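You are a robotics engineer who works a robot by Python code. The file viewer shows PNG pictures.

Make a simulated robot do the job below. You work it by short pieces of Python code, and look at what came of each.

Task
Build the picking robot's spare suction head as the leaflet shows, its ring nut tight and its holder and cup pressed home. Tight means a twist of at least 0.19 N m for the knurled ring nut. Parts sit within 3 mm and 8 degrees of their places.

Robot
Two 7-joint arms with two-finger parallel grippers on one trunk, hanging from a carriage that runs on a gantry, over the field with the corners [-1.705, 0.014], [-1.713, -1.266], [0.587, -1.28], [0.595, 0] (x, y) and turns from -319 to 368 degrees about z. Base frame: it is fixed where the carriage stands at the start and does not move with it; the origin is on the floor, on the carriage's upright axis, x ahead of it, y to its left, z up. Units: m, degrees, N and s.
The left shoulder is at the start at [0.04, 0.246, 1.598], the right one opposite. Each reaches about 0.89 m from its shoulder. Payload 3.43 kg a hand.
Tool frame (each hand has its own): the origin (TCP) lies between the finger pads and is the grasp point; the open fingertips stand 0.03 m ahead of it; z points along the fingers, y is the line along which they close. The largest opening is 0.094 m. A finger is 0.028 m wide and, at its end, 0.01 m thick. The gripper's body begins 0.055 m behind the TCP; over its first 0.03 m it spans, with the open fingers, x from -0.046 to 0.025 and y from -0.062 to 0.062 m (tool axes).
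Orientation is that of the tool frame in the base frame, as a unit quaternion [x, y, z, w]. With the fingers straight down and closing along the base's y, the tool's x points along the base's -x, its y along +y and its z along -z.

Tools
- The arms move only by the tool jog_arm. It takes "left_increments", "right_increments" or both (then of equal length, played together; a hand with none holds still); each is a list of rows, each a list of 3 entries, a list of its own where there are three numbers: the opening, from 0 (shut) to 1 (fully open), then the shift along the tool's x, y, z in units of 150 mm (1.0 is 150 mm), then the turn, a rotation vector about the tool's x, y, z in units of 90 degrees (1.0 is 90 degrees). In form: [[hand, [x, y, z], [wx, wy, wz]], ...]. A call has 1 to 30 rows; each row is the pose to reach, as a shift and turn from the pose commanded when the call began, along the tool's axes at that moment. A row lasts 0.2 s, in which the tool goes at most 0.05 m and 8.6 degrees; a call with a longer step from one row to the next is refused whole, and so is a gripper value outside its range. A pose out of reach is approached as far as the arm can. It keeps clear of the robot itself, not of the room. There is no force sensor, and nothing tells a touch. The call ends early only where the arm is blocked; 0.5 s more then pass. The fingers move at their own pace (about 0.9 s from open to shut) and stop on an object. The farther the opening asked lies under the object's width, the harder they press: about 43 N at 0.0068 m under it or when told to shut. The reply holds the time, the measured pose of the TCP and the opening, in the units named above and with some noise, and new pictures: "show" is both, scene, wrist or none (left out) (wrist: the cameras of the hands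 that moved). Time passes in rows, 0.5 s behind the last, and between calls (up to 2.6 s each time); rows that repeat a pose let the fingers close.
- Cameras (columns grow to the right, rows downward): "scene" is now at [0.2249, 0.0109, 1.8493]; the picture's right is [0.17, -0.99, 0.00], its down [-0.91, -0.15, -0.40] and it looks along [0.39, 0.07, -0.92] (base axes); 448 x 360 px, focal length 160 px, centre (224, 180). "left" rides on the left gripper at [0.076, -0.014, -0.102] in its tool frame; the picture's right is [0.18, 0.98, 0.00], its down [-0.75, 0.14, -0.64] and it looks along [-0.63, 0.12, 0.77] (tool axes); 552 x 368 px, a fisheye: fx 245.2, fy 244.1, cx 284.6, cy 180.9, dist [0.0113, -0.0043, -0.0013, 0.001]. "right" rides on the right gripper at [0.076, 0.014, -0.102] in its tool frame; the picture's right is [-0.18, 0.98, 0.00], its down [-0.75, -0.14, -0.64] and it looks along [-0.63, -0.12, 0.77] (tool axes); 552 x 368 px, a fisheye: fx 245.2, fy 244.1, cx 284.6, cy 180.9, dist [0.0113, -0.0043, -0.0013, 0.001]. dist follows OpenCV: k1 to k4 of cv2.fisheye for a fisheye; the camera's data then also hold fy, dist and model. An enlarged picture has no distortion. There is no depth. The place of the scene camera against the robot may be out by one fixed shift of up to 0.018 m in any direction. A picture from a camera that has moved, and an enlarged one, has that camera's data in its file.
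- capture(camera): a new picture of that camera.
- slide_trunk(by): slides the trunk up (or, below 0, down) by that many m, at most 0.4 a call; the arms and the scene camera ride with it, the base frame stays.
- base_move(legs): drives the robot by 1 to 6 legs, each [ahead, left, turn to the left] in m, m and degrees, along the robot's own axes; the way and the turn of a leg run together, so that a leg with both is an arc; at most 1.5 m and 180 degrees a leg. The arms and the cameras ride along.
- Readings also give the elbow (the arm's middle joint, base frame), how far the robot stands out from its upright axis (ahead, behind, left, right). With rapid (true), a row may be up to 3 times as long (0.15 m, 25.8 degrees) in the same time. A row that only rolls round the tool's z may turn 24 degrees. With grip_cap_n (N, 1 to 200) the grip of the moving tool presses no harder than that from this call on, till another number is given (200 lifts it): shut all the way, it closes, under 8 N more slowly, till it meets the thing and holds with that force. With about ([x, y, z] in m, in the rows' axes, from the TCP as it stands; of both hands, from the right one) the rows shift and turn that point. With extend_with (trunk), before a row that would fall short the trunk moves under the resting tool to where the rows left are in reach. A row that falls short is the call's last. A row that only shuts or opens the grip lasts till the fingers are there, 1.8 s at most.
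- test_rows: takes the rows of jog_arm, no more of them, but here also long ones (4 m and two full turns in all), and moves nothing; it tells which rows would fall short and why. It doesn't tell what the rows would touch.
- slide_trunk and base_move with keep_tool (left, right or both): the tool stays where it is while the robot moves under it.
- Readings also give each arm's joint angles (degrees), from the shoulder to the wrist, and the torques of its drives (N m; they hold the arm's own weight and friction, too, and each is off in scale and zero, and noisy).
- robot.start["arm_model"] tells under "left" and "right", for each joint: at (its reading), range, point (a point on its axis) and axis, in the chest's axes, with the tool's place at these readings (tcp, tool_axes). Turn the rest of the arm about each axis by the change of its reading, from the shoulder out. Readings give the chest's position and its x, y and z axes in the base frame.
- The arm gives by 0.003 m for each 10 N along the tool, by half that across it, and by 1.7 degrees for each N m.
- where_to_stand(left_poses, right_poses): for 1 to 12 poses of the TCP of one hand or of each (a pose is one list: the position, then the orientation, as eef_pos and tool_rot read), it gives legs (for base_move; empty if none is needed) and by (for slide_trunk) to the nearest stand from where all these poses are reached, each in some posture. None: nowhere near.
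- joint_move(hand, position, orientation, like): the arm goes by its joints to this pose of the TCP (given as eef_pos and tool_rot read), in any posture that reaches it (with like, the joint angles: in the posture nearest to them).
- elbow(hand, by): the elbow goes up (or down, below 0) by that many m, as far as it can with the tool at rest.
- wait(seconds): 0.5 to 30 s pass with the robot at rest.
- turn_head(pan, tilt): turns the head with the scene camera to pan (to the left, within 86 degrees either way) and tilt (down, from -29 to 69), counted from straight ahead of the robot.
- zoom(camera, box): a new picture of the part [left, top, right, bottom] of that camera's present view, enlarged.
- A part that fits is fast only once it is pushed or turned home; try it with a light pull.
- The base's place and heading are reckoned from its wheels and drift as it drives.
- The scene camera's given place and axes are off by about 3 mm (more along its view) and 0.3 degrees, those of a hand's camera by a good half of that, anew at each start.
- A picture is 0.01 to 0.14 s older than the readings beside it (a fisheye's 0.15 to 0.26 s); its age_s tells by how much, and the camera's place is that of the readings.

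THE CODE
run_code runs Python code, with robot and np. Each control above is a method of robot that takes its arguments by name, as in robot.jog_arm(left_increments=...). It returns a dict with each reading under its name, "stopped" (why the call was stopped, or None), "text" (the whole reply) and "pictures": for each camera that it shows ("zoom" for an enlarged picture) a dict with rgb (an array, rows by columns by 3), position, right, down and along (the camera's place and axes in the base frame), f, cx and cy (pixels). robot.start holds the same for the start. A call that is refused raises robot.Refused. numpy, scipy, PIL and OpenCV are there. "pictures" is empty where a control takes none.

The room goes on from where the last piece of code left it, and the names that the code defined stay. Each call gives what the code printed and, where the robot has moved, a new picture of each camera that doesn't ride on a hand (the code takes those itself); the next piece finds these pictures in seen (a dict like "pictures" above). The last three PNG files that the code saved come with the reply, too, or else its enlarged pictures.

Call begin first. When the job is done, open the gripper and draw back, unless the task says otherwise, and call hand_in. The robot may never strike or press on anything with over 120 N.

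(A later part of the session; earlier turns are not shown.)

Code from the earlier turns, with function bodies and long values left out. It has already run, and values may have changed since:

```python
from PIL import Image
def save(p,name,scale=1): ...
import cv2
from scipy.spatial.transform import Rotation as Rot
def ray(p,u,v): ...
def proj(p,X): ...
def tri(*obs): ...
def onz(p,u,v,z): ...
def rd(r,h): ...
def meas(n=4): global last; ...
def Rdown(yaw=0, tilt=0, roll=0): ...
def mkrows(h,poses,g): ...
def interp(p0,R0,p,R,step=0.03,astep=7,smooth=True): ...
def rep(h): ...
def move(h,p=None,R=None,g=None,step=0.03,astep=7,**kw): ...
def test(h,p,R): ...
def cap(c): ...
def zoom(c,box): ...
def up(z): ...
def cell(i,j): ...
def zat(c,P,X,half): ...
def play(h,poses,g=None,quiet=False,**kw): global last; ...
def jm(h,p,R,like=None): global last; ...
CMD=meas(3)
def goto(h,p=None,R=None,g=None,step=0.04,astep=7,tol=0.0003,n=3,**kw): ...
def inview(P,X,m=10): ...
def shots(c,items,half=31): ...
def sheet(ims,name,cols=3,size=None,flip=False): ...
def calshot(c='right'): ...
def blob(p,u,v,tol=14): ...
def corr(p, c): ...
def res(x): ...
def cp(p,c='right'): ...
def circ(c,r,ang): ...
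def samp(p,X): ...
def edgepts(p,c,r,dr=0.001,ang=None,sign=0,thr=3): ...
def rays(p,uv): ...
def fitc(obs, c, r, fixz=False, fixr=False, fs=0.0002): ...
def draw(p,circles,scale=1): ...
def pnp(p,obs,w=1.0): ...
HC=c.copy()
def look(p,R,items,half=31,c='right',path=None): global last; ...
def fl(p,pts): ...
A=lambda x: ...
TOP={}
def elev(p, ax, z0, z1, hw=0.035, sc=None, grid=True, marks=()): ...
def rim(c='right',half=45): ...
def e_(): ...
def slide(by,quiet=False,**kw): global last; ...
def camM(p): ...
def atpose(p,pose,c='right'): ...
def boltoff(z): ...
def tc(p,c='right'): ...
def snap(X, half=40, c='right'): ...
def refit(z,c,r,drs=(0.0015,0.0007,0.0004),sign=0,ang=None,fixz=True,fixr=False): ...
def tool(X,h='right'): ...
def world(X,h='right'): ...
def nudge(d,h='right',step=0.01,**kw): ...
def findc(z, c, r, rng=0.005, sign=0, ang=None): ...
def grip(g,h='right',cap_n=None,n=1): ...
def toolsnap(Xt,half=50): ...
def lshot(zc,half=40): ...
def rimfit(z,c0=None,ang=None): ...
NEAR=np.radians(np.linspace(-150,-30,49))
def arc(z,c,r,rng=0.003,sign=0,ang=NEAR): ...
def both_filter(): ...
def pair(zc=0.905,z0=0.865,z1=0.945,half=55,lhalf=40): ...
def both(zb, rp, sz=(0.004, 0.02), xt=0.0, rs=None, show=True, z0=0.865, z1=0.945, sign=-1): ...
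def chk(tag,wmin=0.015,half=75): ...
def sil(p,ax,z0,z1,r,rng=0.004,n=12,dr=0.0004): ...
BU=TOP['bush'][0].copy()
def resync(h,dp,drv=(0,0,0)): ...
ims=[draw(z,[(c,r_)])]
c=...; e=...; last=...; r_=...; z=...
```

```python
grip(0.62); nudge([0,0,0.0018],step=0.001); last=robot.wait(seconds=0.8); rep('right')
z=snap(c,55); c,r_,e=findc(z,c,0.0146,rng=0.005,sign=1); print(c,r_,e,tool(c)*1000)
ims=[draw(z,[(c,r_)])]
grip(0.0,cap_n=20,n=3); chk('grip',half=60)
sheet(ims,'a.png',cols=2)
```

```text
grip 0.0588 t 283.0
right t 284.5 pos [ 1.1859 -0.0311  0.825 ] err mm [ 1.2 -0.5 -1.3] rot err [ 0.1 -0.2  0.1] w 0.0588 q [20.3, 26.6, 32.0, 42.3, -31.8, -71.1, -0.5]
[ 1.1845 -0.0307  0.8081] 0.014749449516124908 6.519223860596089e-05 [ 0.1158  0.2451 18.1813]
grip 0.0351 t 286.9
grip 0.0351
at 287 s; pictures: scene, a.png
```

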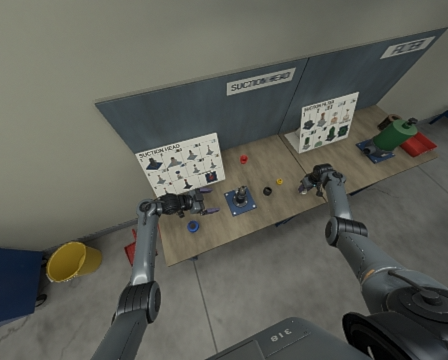

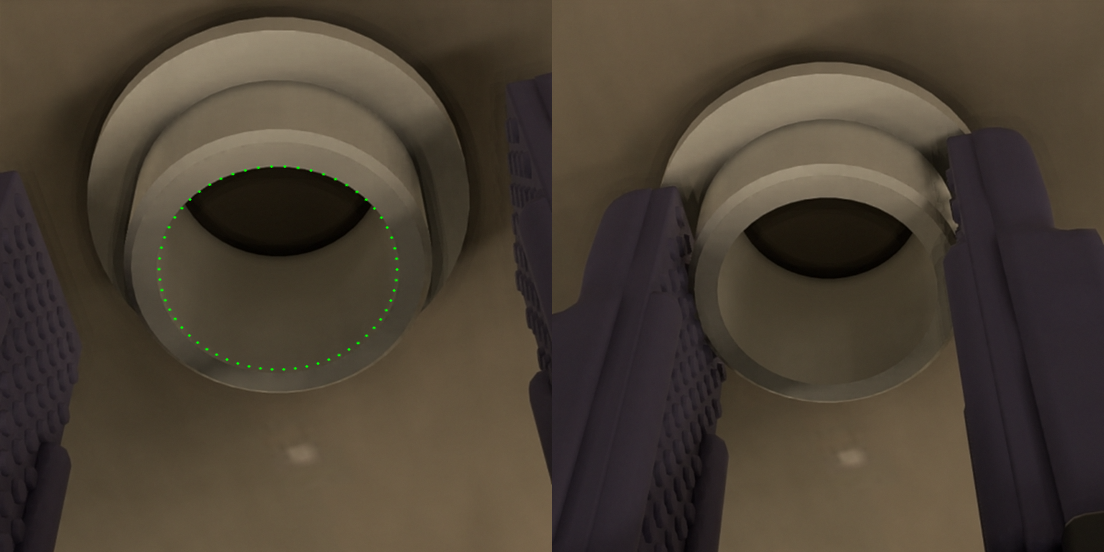

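```python
ims=[]
def inhand(zt,r,sign=0,rng=0.003):
    z=toolsnap([0,0,0.02],60); c,r_,e=findc(z,world([0,0,zt]),r,rng=rng,sign=sign); print('  w',last['right_grip_width'],'in hand',np.round(tool(c)*1000,2),round(r_*1000,2),round(e*1000,2)); ims.append(draw(z,[(c,r_)])); return tool(c)
inhand(0.017,0.0146,1)
nudge([0,0,0.004],step=0.002); inhand(0.017,0.0146,1)
last=robot.wait(seconds=4); inhand(0.017,0.0146,1)
nudge([0,0,0.008],step=0.004); nudge([0.01,0,0],step=0.01); nudge([-0.01,0,0],step=0.01); inhand(0.017,0.0146,1)
sheet(ims,'a.png',cols=2)
```

```text
w 0.0351 in hand [ 0.5  0.2 17. ] 14.85 0.09
  w 0.0351 in hand [ 0.46  0.17 17.  ] 14.85 0.1
  w 0.0351 in hand [ 0.47  0.14 17.  ] 14.84 0.09
  w 0.0351 in hand [ 0.48  0.1  17.  ] 14.84 0.09
at 294 s; pictures: scene, a.png
```

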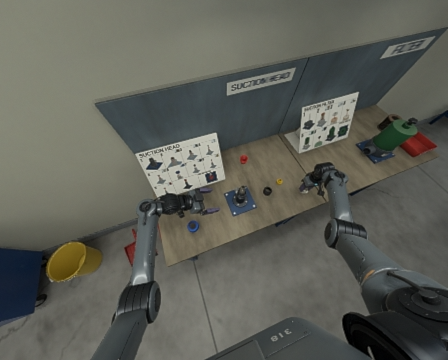

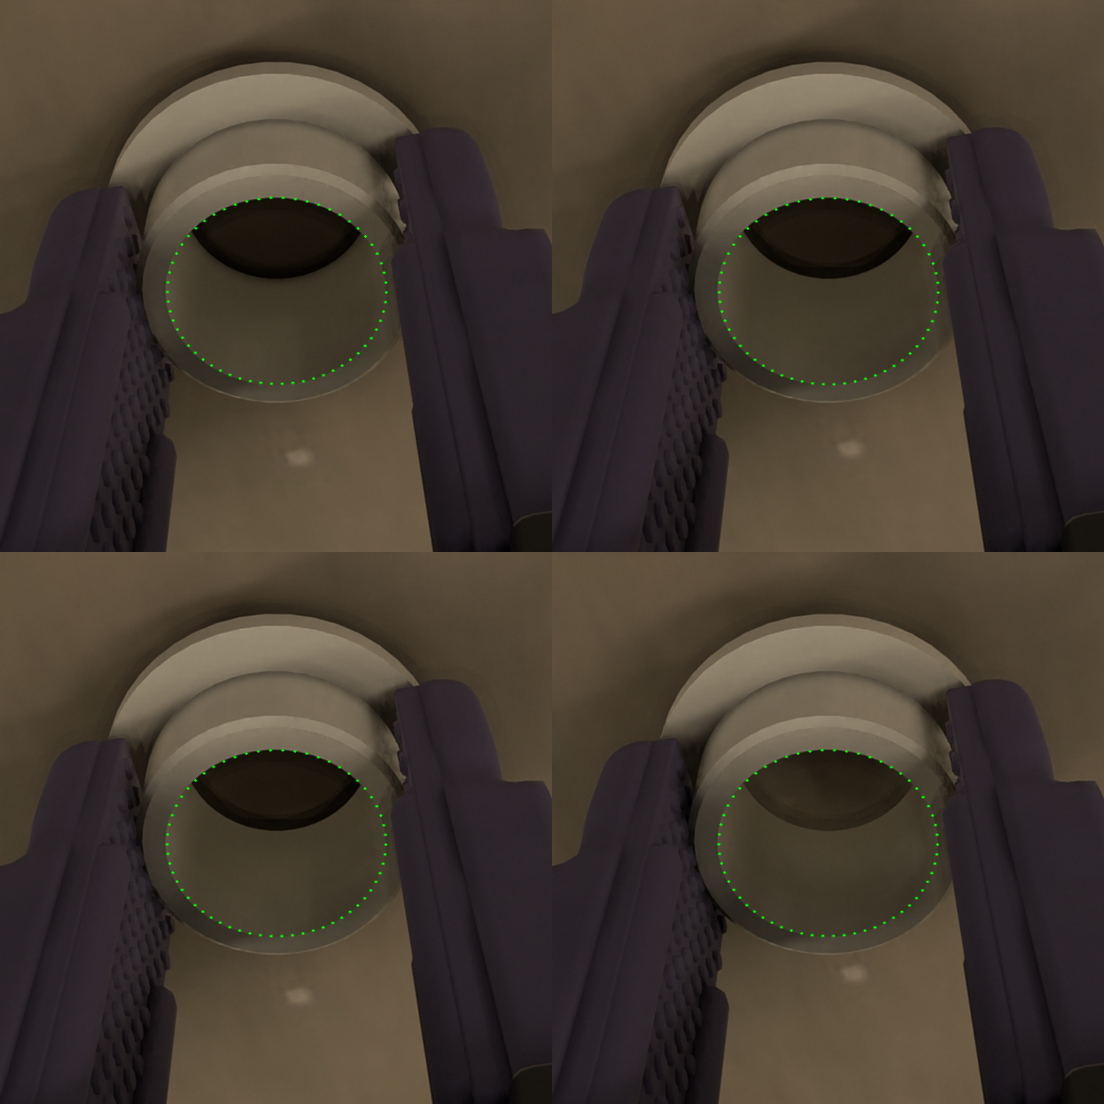

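```python
ims=[]
nudge([0,0,0.03],step=0.01)
slide(0.035,keep_tool='left'); slide(0.035,keep_tool='left'); inhand(0.017,0.0146,1)
slide(0.025); slide(0.025); inhand(0.017,0.0146,1)
print(CMD['right'][0],test('right',[0.95,0.03,1.035],Rdown(0)),test('right',[0.805,0.048,1.035],Rdown(0)))
move('right',[0.95,0.03,1.035],Rdown(0),step=0.015); inhand(0.017,0.0146,1)
move('right',[0.805,0.048,1.035],Rdown(0),step=0.015); inhand(0.017,0.0146,1)
last=robot.wait(seconds=0.8); print(last['left_eef_pos'])
ims=pair(0.95,0.89,1.02,70,60)
sheet(ims,'a.png',cols=2)
```

```text
slide 0.035 t 296.2 R [1.1858, -0.0313, 0.9029] chest [0.5696, -0.4499, 1.4438] [18.7, 23.8, 39.1, 54.0, -39.2, -81.4, 3.2]
slide 0.035 t 297.5 R [1.1876, -0.0306, 0.9368] chest [0.5698, -0.4503, 1.483] [18.7, 24.1, 38.6, 53.3, -39.2, -80.7, 3.5]
  w 0.0351 in hand [ 0.46 -0.14 17.  ] 14.87 0.08
slide 0.025 t 298.4 R [1.1879, -0.0326, 0.9631] chest [0.5697, -0.4506, 1.5068] [18.6, 23.8, 39.0, 53.8, -38.5, -81.1, 2.7]
slide 0.025 t 299.4 R [1.1858, -0.0306, 0.9875] chest [0.569, -0.4495, 1.5345] [18.7, 24.0, 38.7, 53.4, -38.8, -80.7, 3.0]
  w 0.0351 in hand [ 0.44 -0.07 17.  ] 14.86 0.09
[ 1.1847 -0.0306  0.9883] every row is in reach every row is in reach
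right t 303.3 pos [0.9504 0.0281 1.0344] err mm [ 0.4 -1.9 -0.6] rot err [ 0.   0.2 -0.2] w 0.0351 q [15.1, 1.3, 26.1, 81.9, -40.4, -98.1, 13.6]
  w 0.0351 in hand [ 0.47 -0.09 17.  ] 14.87 0.04
right t 305.7 pos [0.8058 0.0464 1.0332] err mm [ 0.8 -1.6 -1.8] rot err [-0.   0.2 -0.2] w 0.0351 q [13.6, -2.9, 6.9, 83.1, -33.5, -97.8, 26.3]
  w 0.0351 in hand [ 0.46 -0.08 17.  ] 14.88 0.05
[0.6292, 0.0409, 1.0201]
at 306 s; pictures: scene, a.png
```

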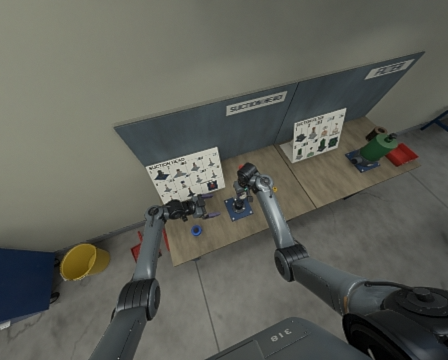

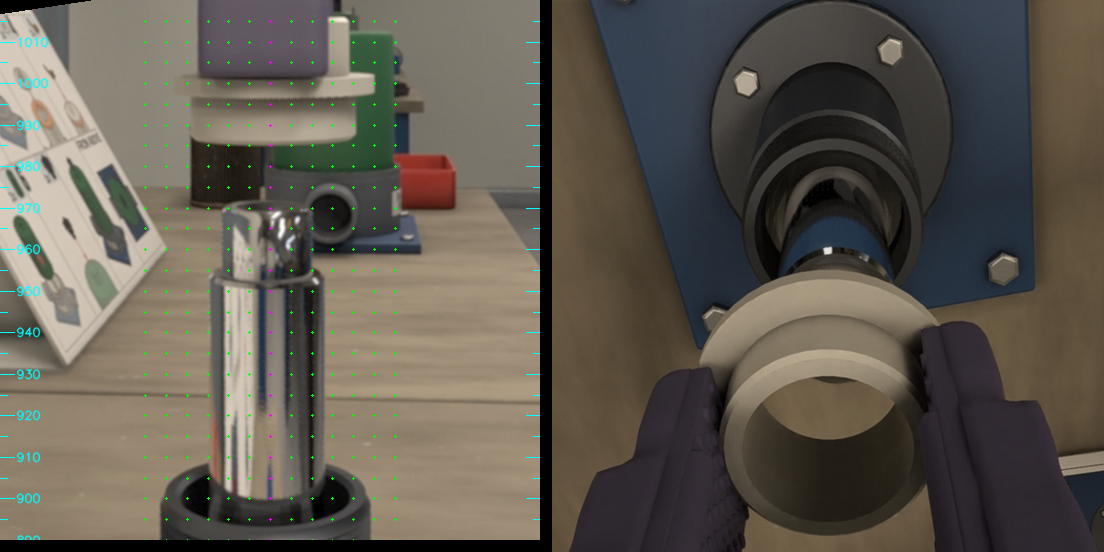

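```python
def lat(p,X):
    o=np.array(p['position']); nn=np.array([HC[0]-o[0],HC[1]-o[1],0]); D=np.linalg.norm(nn); nn/=D; e=np.array([nn[1],-nn[0],0])
    return ((A(X)-o)@e)/((A(X)-o)@nn)*D,e
def align(tgtL,partL,tgtR,partR,z0=0.92,z1=1.02,dzl=0.0,lh=48,rh=60):
    # tgtL=(z0,z1,r) in the world; partL=(t0,t1,r) along the tool; tgtR=(z,r,sign,ang); partR=(t,r,sign,ang)
    zl=lshot((z0+z1)/2,lh); zr=toolsnap([0,0,0.04],rh); zt=CMD['right'][0][2]
    a=sil(zl,HC,tgtL[0]+dzl,tgtL[1]+dzl,tgtL[2]); b=sil(zl,HC,zt-partL[1]+dzl,zt-partL[0]+dzl,partL[2],rng=0.005)
    ca,e1=arc(zr,[HC[0],HC[1],tgtR[0]],tgtR[1],rng=0.005,sign=tgtR[2],ang=tgtR[3]); cb,e2=arc(zr,world([0,0,partR[0]]),partR[1],sign=partR[2],ang=partR[3])
    la,e=lat(zr,ca); lb,_=lat(zr,cb)
    d=np.linalg.solve(np.array([a[2][:2],e[:2]]),[b[0]-a[0],lb-la])
    print('part-target mm',np.round(d*1000,2),'| r',round(a[1]*1000,1),round(b[1]*1000,1),'| right alone',np.round((cb-ca)[:2]*1000,2),'fit',round(e1*1000,2),round(e2*1000,2),'| in tool',np.round(tool(cb)*1000,1),'| cmd',CMD['right'][0])
    im=elev(zl,HC,z0,z1,hw=(z1-z0)/2); sc=540/(z1-z0)
    for q,(za,zb) in ((a,(tgtL[0]+dzl,tgtL[1]+dzl)),(b,(zt-partL[1]+dzl,zt-partL[0]+dzl))):
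        for sg in (-1,1):
            x=int(round(270+(q[0]+sg*q[1])*sc))
            for zz in (za,zb): cv2.circle(im,(x,int((z1-zz)*sc)),2,(255,0,0),-1)
    sheet([im,draw(zr,[(ca,tgtR[1]),(cb,partR[1])])],'a.png')
    return d
ALL=np.linspace(0,2*np.pi,60,endpoint=False)
nudge([0,0.0014,-0.011],step=0.003); last=robot.wait(seconds=1)
al=lambda: align((0.925,0.95,0.0138),(0.036,0.043,0.02),(HC[2],0.0244,-1,NEAR),(0.016,0.0147,1,ALL),dzl=-0.002)
d=al()
```

```text
part-target mm [ 1.48 -0.05] | r 13.6 19.7 | right alone [1.54 0.27] fit 0.05 0.08 | in tool [ 1.1  0.  16. ] | cmd [0.805  0.0494 1.024 ]
at 308 s; pictures: scene, a.png
```

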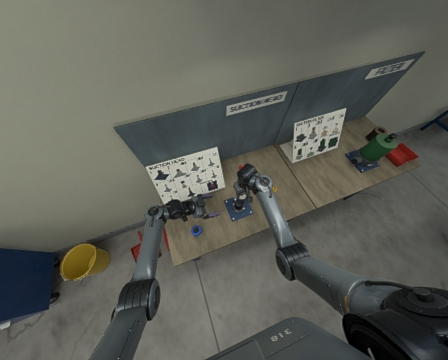

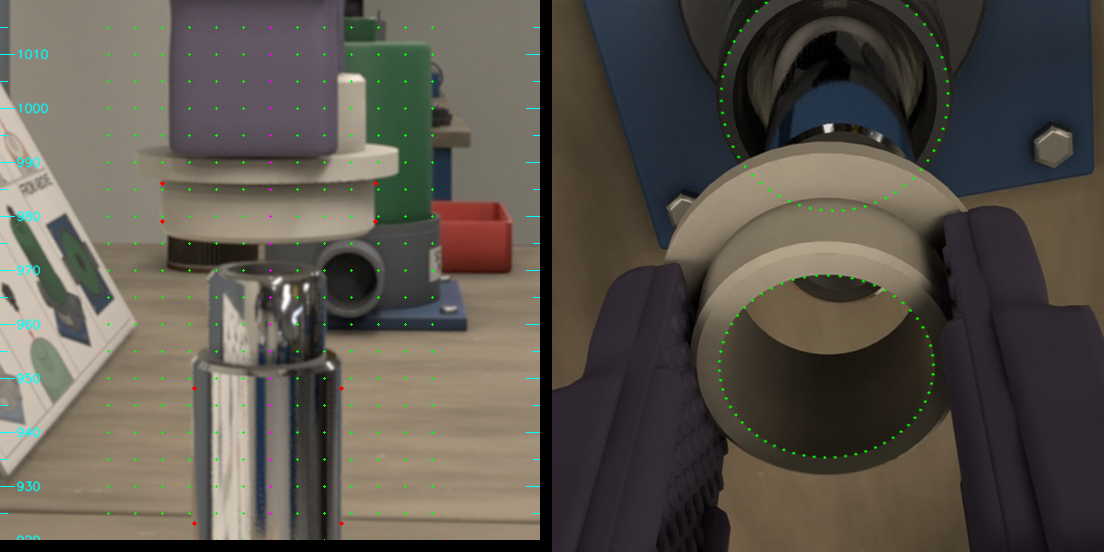

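```python
nudge([-0.0011,0,-0.018],step=0.003); last=robot.wait(seconds=1); d=al()
if np.linalg.norm(d)>0.0005:
    nudge([-d[0]*0.5,-d[1]*0.6,-0.002],step=0.001); last=robot.wait(seconds=1); d=al()
```

```text
part-target mm [0.3  0.77] | r 13.6 19.8 | right alone [0.37 1.19] fit 0.05 0.08 | in tool [ 1.1  0.1 16. ] | cmd [0.8039 0.0494 1.006 ]
part-target mm [1.26 0.04] | r 13.6 19.8 | right alone [1.27 0.21] fit 0.06 0.08 | in tool [ 1.1  0.  16. ] | cmd [0.8038 0.0489 1.004 ]
at 313 s; pictures: scene, a.png
```

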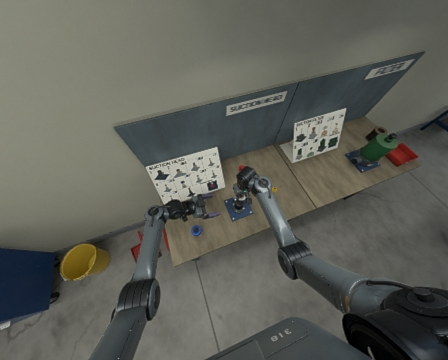

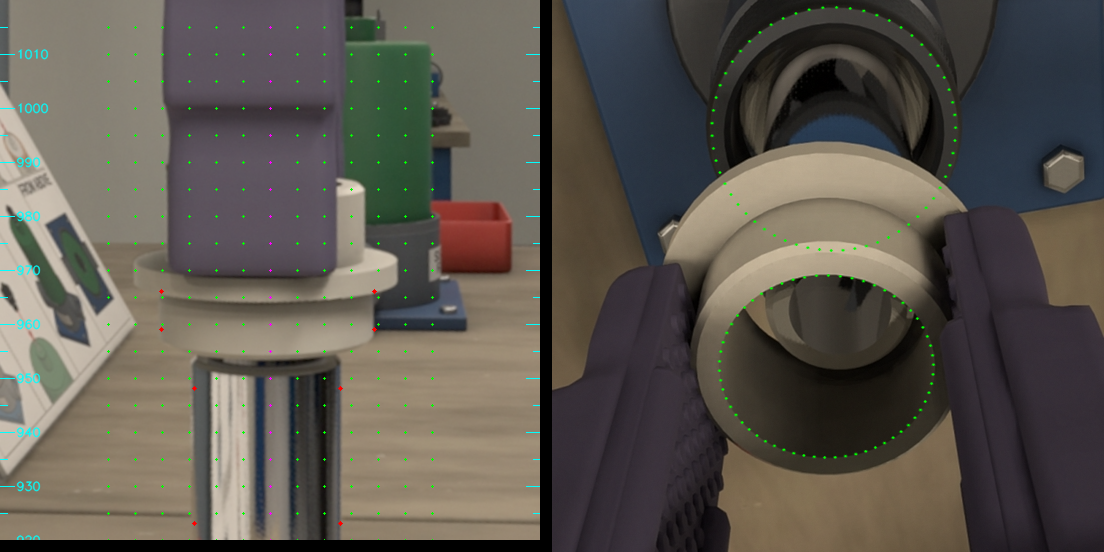

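```python
nudge([-0.0008,0,-0.001],step=0.001); last=robot.wait(seconds=1); d=al()
nudge([-d[0]*0.3,-d[1]*0.5,-0.007],step=0.001); last=robot.wait(seconds=0.6); rep('right'); print(last['right_joint torques'])
al=lambda: align((0.915,0.935,0.0137),(0.037,0.043,0.0198),(HC[2],0.0244,-1,NEAR),(0.016,0.0147,1,ALL),dzl=-0.002,z0=0.89,z1=0.99)
d=al()
```

```text
part-target mm [-0.24  0.38] | r 13.6 19.8 | right alone [-0.22  0.52] fit 0.06 0.08 | in tool [ 1.1  0.  16. ] | cmd [0.803  0.0489 1.003 ]
right t 317.2 pos [0.8062 0.0475 0.9961] err mm [ 3.2 -1.2  0.1] rot err [-0.1  0.2 -0.2] w 0.0351 q [13.9, 0.1, 3.2, 76.8, -31.7, -90.9, 27.6]
[19.79, -0.68, 0.0, 9.67, 0.02, -0.04, 0.02]
part-target mm [-0.29  0.08] | r 13.3 20.0 | right alone [-0.34 -0.17] fit 0.06 0.09 | in tool [ 1.1  0.1 16. ] | cmd [0.803  0.0487 0.996 ]
at 317 s; pictures: scene, a.png
```

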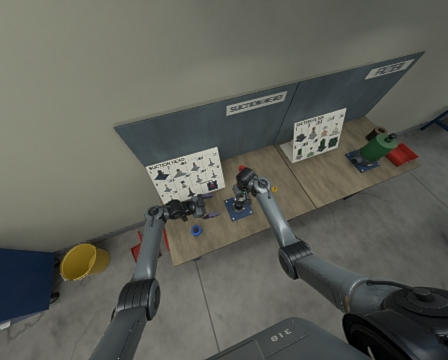

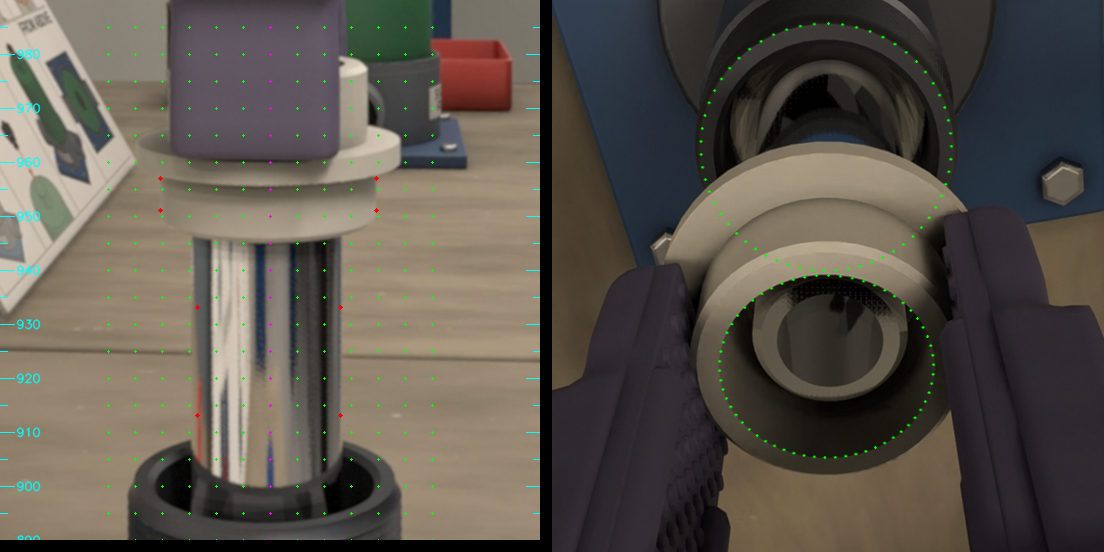

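```python
nudge([0,0,-0.044],step=0.004); last=robot.wait(seconds=0.8); rep('right'); print(last['right_joint torques'])
al=lambda: align((0.870,0.876,0.0263),(0.039,0.044,0.0198),(0.880,0.0262,0,np.radians(np.linspace(-140,-40,41))),(0.016,0.0147,1,NEAR),dzl=-0.002,z0=0.86,z1=0.96)
d=al()
```

```text
right t 320.4 pos [0.8046 0.0484 0.951 ] err mm [ 1.6 -0.3 -1. ] rot err [-0.1  0.2 -0. ] w 0.0351 q [14.9, 3.0, -1.5, 68.7, -28.7, -82.8, 28.2]
[19.94, -0.66, 0.65, 9.52, 0.01, -0.05, -0.01]
part-target mm [-0.9  -1.47] | r 26.5 19.9 | right alone [-0.62 -0.35] fit 0.05 0.02 | in tool [ 1.2  0.1 16. ] | cmd [0.803  0.0487 0.952 ]
at 320 s; pictures: scene, a.png
```

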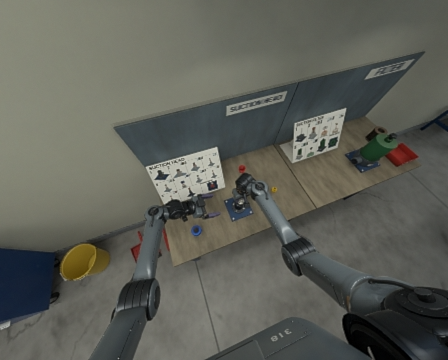

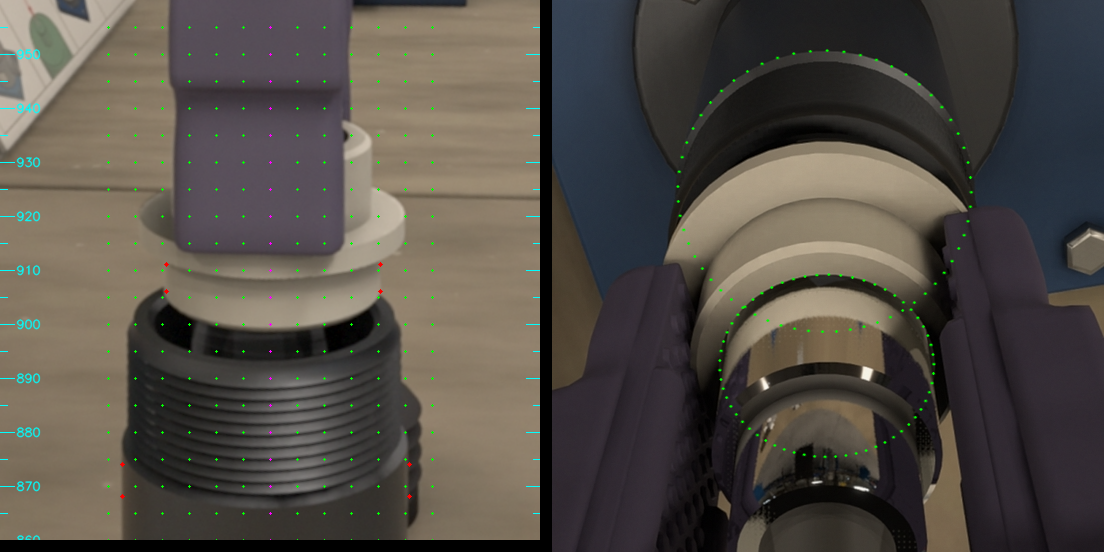

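```python
nudge([0.0005,0.0013,-0.001],step=0.001); last=robot.wait(seconds=1); d=al()
if np.linalg.norm(d)>0.0009:
    nudge([-d[0]*0.4,-d[1]*0.5,-0.001],step=0.001); last=robot.wait(seconds=1); d=al()
```

```text
part-target mm [-1.47  0.25] | r 26.5 19.9 | right alone [-0.73  4.13] fit 0.07 0.14 | in tool [-1.5  0.8 16. ] | cmd [0.8035 0.05   0.951 ]
part-target mm [-1.32  0.26] | r 26.5 20.0 | right alone [-0.91  2.65] fit 0.03 0.16 | in tool [-2.   1.1 16. ] | cmd [0.8041 0.0499 0.95  ]
at 324 s; pictures: scene, a.png
```

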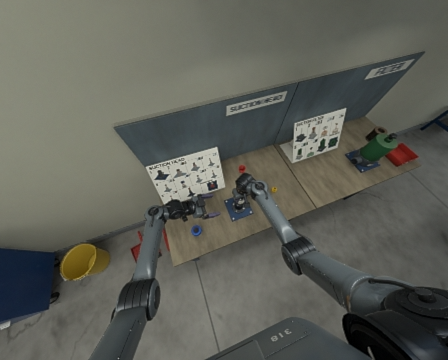

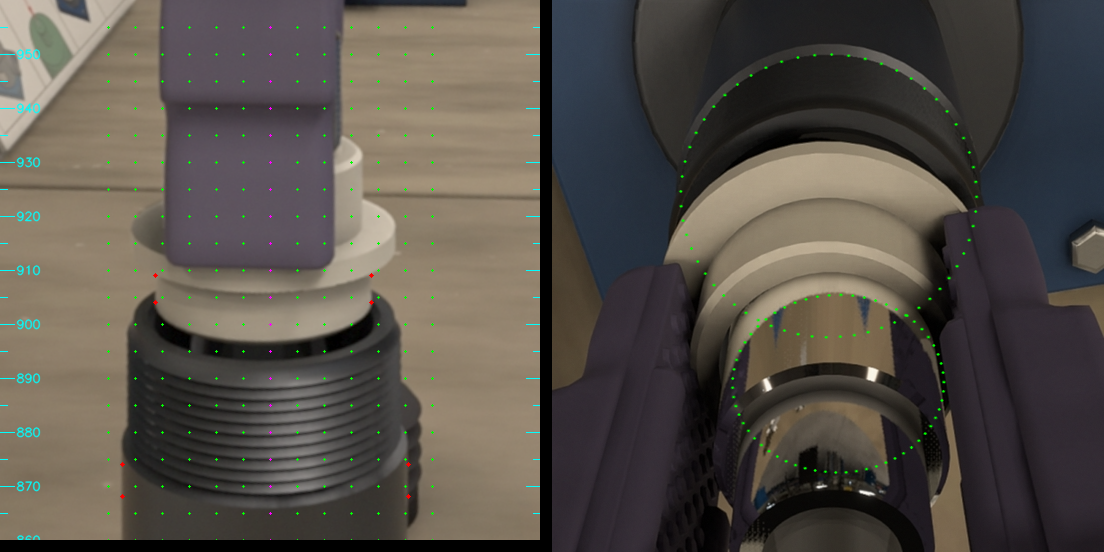

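```python
ims=[]
def tq(): return np.round(A(last['right_joint torques']),2)
for dz in (-0.005,-0.005,-0.002):
    nudge([-0.0001,0,dz],step=0.001); last=robot.wait(seconds=0.5); rep('right'); print(tq()); ims+=pair(0.91,0.87,0.95,60,40)
sheet(ims,'a.png',cols=2)
```

```text
right t 325.8 pos [0.8048 0.0488 0.9431] err mm [ 0.8 -1.1 -1.9] rot err [-0.2  0.2 -0.2] w 0.0351 q [15.6, 3.5, -2.3, 66.5, -28.0, -81.0, 28.0]
[20.15 -0.18  0.79  9.28  0.08 -0.04  0.01]
right t 327.6 pos [0.8047 0.0492 0.9396] err mm [ 0.8 -0.7 -0.4] rot err [-0.2  0.2 -0.2] w 0.0351 q [15.8, 3.7, -2.7, 65.7, -27.7, -80.3, 28.0]
[20.14 -0.29  1.06  9.44  0.06 -0.06  0.02]
right t 328.8 pos [0.8054 0.0495 0.9375] err mm [ 1.6 -0.4 -0.5] rot err [-0.1  0.2 -0.2] w 0.0351 q [15.8, 3.8, -3.0, 65.2, -27.4, -79.8, 28.0]
[19.93  0.    0.9   9.37  0.03 -0.03  0.  ]
at 329 s; pictures: scene, a.png
```

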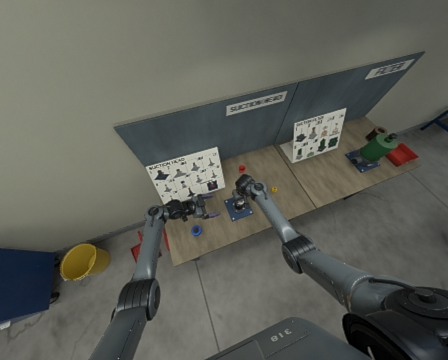

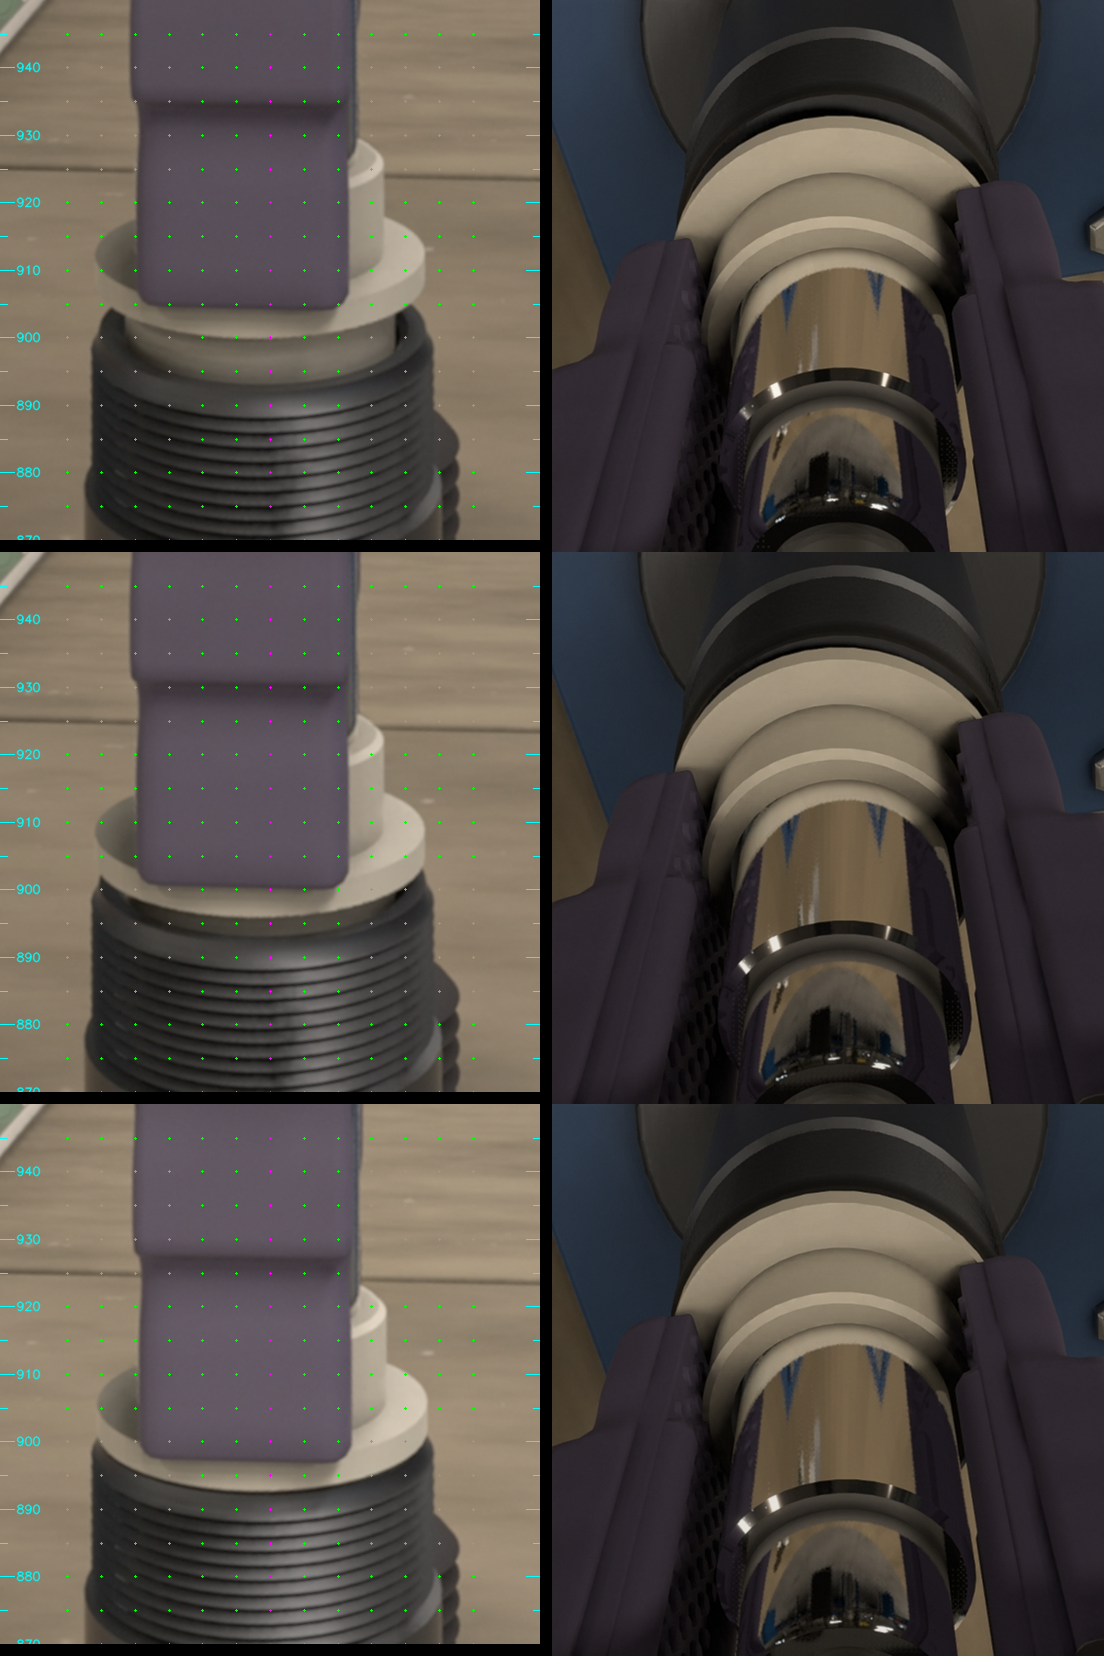

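```python
grip(0.62,n=2); nudge([0,0,0.085],step=0.012)
ims=pair(0.935,0.88,0.99,60,52)
CMD['left']=rd(last,'left')
RG=A([0.506,-0.002,0.80])
move('left',[0.45,0.0,1.02],Rdown(-80,45))
slide(-0.03,keep_tool='right')
t=test('left',[0.40,0.0,0.92],Rdown(-80,45)); print(t)
if 'every row' in t: move('left',[0.40,0.0,0.92],Rdown(-80,45))
last=robot.wait(seconds=0.6)
P=cap('left'); zl1=zat('left',P,RG,40); ims+=[P,up(zl1)]
sheet(ims,'a.png',cols=2)
```

```text
grip 0.0582 t 329.8
left t 333.7 pos [ 0.4502 -0.0006  1.0203] err mm [ 0.2 -0.6  0.3] rot err [-0.1  0.4 -0.2] w 0.0942 q [11.7, 22.6, -15.4, 81.0, -71.8, -21.2, 6.9]
slide -0.03 t 334.9 R [0.806, 0.0495, 1.0206] chest [0.5701, -0.45, 1.504] [14.7, -4.3, 8.5, 84.6, -36.5, -101.0, 27.9]
every row is in reach
left t 336.0 pos [0.3985 0.0014 0.9226] err mm [-1.5  1.4  2.6] rot err [ 0.   0.3 -0.2] w 0.0942 q [14.1, 24.7, -18.1, 63.7, -66.8, -12.5, -7.4]
at 337 s; pictures: scene, a.png
```

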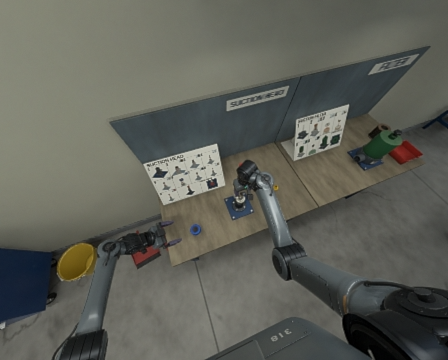

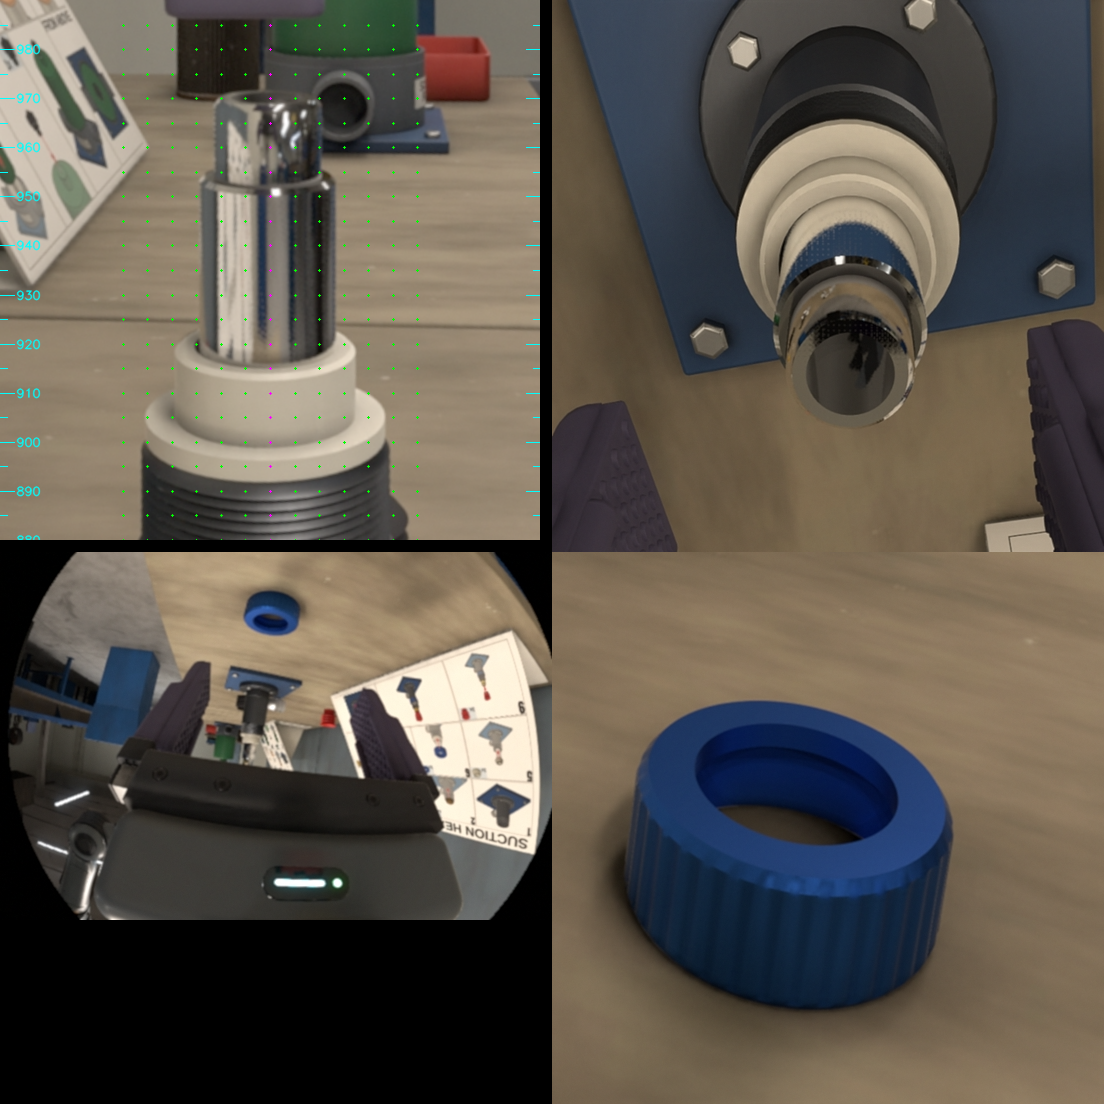

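```python
move('left',[0.25,0.0,1.05],Rdown(-80,45))
print(test('right',[0.70,0.04,1.02],Rdown(-20)))
move('right',[0.70,0.04,1.02],Rdown(-20),g=0.9)
move('right',[0.52,0.0,0.99],Rdown(-20))
slide(-0.09); print(last['left_eef_pos'])
print(test('right',[0.506,-0.002,0.812],Rdown(-20)))
move('right',[0.506,-0.002,0.87],Rdown(-20),step=0.02); last=robot.wait(seconds=0.8)
z=snap(RG,55); save(z,'a.png'); zr1=z
```

```text
left t 338.4 pos [ 0.2502 -0.0037  1.0526] err mm [ 0.2 -3.7  2.6] rot err [-0.1  0.4 -0.2] w 0.0942 q [16.4, 54.7, -25.6, 82.4, -69.8, 11.3, 11.4]
every row is in reach
right t 339.6 pos [0.7005 0.0394 1.0173] err mm [ 0.5 -0.6 -2.7] rot err [-0.2 -0.3 -0. ] w 0.0852 q [13.1, -5.7, -8.5, 85.0, -23.0, -99.7, 51.0]
right t 342.3 pos [0.5218 0.0004 0.9873] err mm [ 1.8  0.4 -2.7] rot err [-0.1 -0.2  0.2] w 0.0852 q [24.0, -12.1, -27.7, 62.4, -55.6, -88.8, 104.3]
slide -0.09 t 343.9 R [0.5211, 0.0015, 0.8984] chest [0.5702, -0.4501, 1.4137] [24.6, -12.1, -27.6, 61.8, -57.5, -88.4, 106.1]
[0.2505, -0.0025, 0.9634]
every row is in reach
right t 344.7 pos [ 0.5086 -0.001   0.8655] err mm [ 2.6  1.  -4.5] rot err [-0.2 -0.3  0.2] w 0.0852 q [27.6, -10.9, -35.7, 54.6, -50.1, -80.0, 104.8]
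at 345 s; pictures: scene, a.png
```

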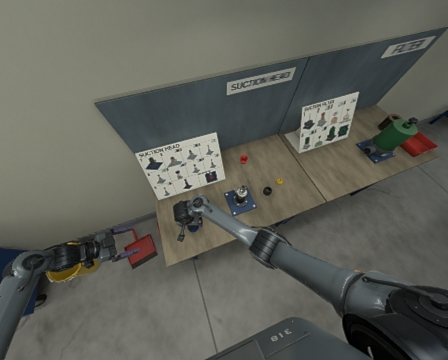

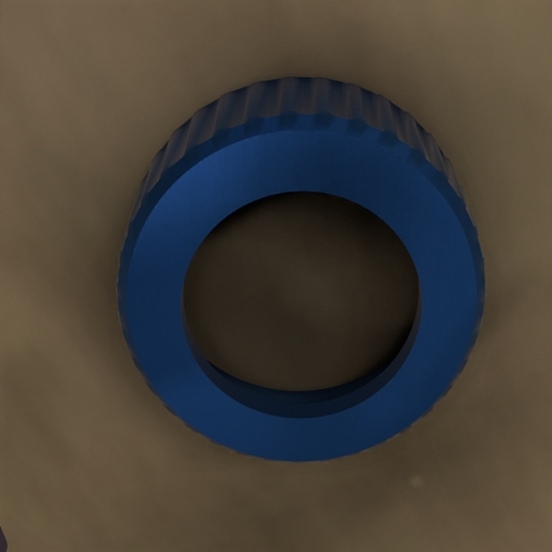

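```python
resync('right',[1.9,0.5,-3.2],[-0.05,-0.2,-0.1]); move('right',[0.507,-0.001,0.868],Rdown(-20)); last=robot.wait(seconds=0.8)
zr1=snap(RG,55)
c,r_,e=findc(zr1,[0.507,0.0,0.806],0.0195,rng=0.008); print(c,r_,e)
uv=edgepts(zr1,c,r_,0.0004)
c,r_,e=fitc([(zr1,uv[::8]),(zl1,fl(zl1,[(143,205),(347,251),(228,172),(258,293)]))],c,r_,fs=0.001); print(c,r_,e); RG=c.copy(); RR=r_
sheet([draw(zr1,[(c,r_),(c,0.03)]),elev(zl1,c,0.755,0.835,hw=0.04)],'a.png')
```

```text
right t 346.0 pos [ 0.5065 -0.0007  0.8674] err mm [-0.5  0.3 -0.6] rot err [-0.2 -0.1  0.2] w 0.0852 q [27.6, -11.1, -35.5, 54.8, -50.2, -80.3, 104.7]
[ 0.5039 -0.0009  0.806 ] 0.019335374560566512 2.0701186535309474e-05
[0.5046 0.0005 0.8032] 0.019539983826671336 0.0002275770482996469
at 347 s; pictures: scene, a.png
```

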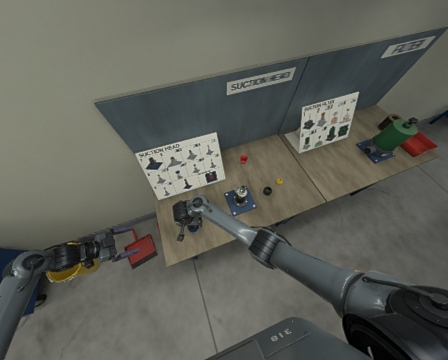

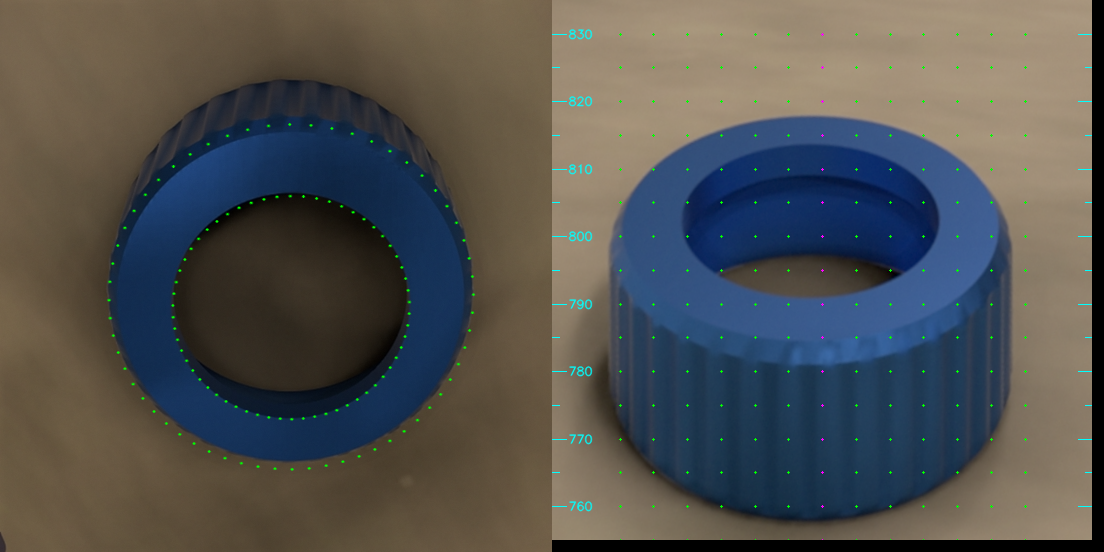

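```python
RG[2]=0.8038
move('right',[RG[0],RG[1],0.8175],Rdown(-20),step=0.007,g=0.85); last=robot.wait(seconds=0.8)
for i in range(3):
    z=snap(RG,75); c,r_,e=findc(z,RG,0.0195,rng=0.005); print(c,r_,e,tool(c)*1000)
    if np.linalg.norm(tool(c)[:2])<0.0009: break
    d=c-CMD['right'][0]; nudge([d[0]*0.6,d[1]*0.6,0]); last=robot.wait(seconds=0.8)
ims=[draw(z,[(c,r_)])]
def inhand(zt,r,sign=0,rng=0.003,half=75):
    z=toolsnap([0,0,0.02],half); c,r_,e=findc(z,world([0,0,zt]),r,rng=rng,sign=sign); print('  w',last['right_grip_width'],'in hand',np.round(tool(c)*1000,2),round(r_*1000,2),round(e*1000,2)); ims.append(draw(z,[(c,r_)])); return tool(c)
grip(0.0,cap_n=25,n=3); inhand(0.0137,0.0195)
nudge([0,0,0.005],step=0.002); inhand(0.0137,0.0195)
last=robot.wait(seconds=2); nudge([0,0,0.01],step=0.004); inhand(0.0137,0.0195)
sheet(ims,'a.png',cols=2)
```

```text
right t 348.9 pos [0.505  0.0001 0.8172] err mm [ 0.4 -0.4 -0.3] rot err [-0.2  0.1 -0. ] w 0.0798 q [31.0, -11.5, -43.3, 43.0, -39.7, -68.8, 99.5]
[0.5052 0.0011 0.8038] 0.019713966808318655 3.029604524496833e-05 [-0.7628 -0.398  13.7   ]
grip 0.0589 t 351.5
  w 0.0589 in hand [-0.9   0.14 13.7 ] 19.75 0.03
  w 0.0589 in hand [-0.9   0.15 13.7 ] 19.76 0.03
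  w 0.0589 in hand [-0.9   0.14 13.7 ] 19.77 0.03
at 356 s; pictures: scene, a.png
```

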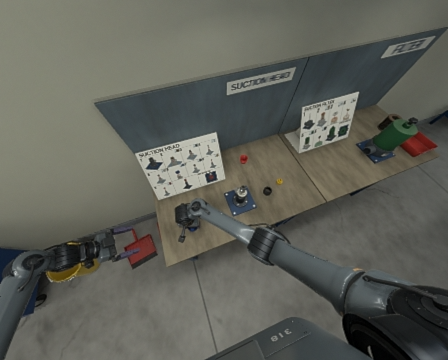

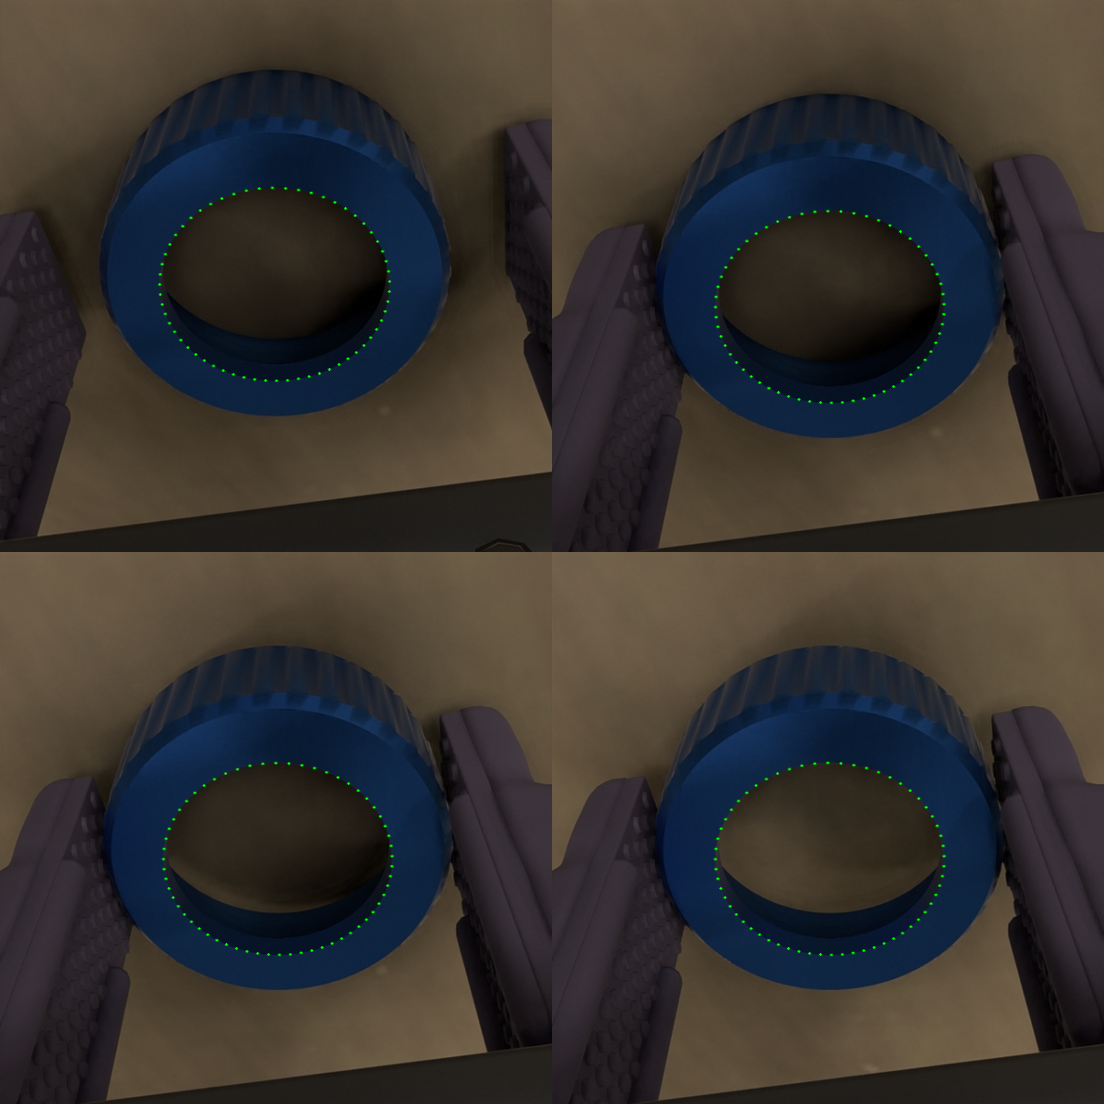

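```python
ims=[]
nudge([0,0,0.03],step=0.01)
slide(0.04); slide(0.04); slide(0.04); inhand(0.0125,0.0195)
print(CMD['right'][0],test('right',[0.68,0.04,1.03],Rdown(-10)))
move('right',[0.68,0.04,1.03],Rdown(-10),step=0.015); inhand(0.0125,0.0195)
move('right',[0.8052,0.048,1.03],Rdown(0),step=0.015); inhand(0.0125,0.0195)
CMD['left']=rd(last,'left')
move('left',[0.50,0.03,1.02],Rdown(-85,50))
t=test('left',[0.61,0.045,0.975],Rdown(-90,55)); print(t)
if 'every row' in t: move('left',[0.61,0.045,0.975],Rdown(-90,55))
last=robot.wait(seconds=0.8)
ims=pair(0.95,0.89,1.02,75,58)
sheet(ims,'a.png',cols=2)
```

```text
slide 0.04 t 357.7 R [0.505, -0.0002, 0.9024] chest [0.5703, -0.4507, 1.4505] [28.4, -11.1, -36.6, 53.4, -49.9, -78.8, 105.3]
slide 0.04 t 358.8 R [0.5052, 0.0, 0.9425] chest [0.5701, -0.4504, 1.4934] [28.6, -11.1, -36.9, 53.0, -49.6, -78.4, 105.2]
slide 0.04 t 359.9 R [0.5041, -0.0001, 0.982] chest [0.5702, -0.4498, 1.5326] [28.4, -11.2, -36.8, 53.1, -49.3, -78.5, 105.0]
  w 0.0589 in hand [-0.08  0.3  12.5 ] 19.58 0.03
[0.5046 0.0005 0.9825] every row is in reach
right t 363.1 pos [0.6797 0.0383 1.0301] err mm [-0.3 -1.7  0.1] rot err [ 0.2 -0.1 -0.1] w 0.0589 q [20.7, -7.2, -2.8, 71.2, -69.7, -96.1, 83.6]
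  w 0.0589 in hand [-0.09  0.3  12.5 ] 19.58 0.02
right t 365.2 pos [0.806  0.0485 1.0284] err mm [ 0.8  0.5 -1.6] rot err [0.1 0.2 0. ] w 0.0589 q [19.7, -3.1, 13.6, 74.3, -69.4, -97.8, 56.2]
  w 0.0589 in hand [-0.09  0.3  12.5 ] 19.58 0.02
left t 367.4 pos [0.5006 0.0291 1.0216] err mm [ 0.6 -0.9  1.6] rot err [ 0.2 -0.1  0.2] w 0.0942 q [26.2, 27.1, -40.6, 72.1, -59.7, -2.7, 10.8]
every row is in reach
left t 368.6 pos [0.6087 0.044  0.9763] err mm [-1.3 -1.   1.3] rot err [ 0.1 -0.   0.1] w 0.0942 q [36.5, 8.8, -50.0, 41.8, -55.4, 6.9, -2.0]
at 369 s; pictures: scene, a.png
```

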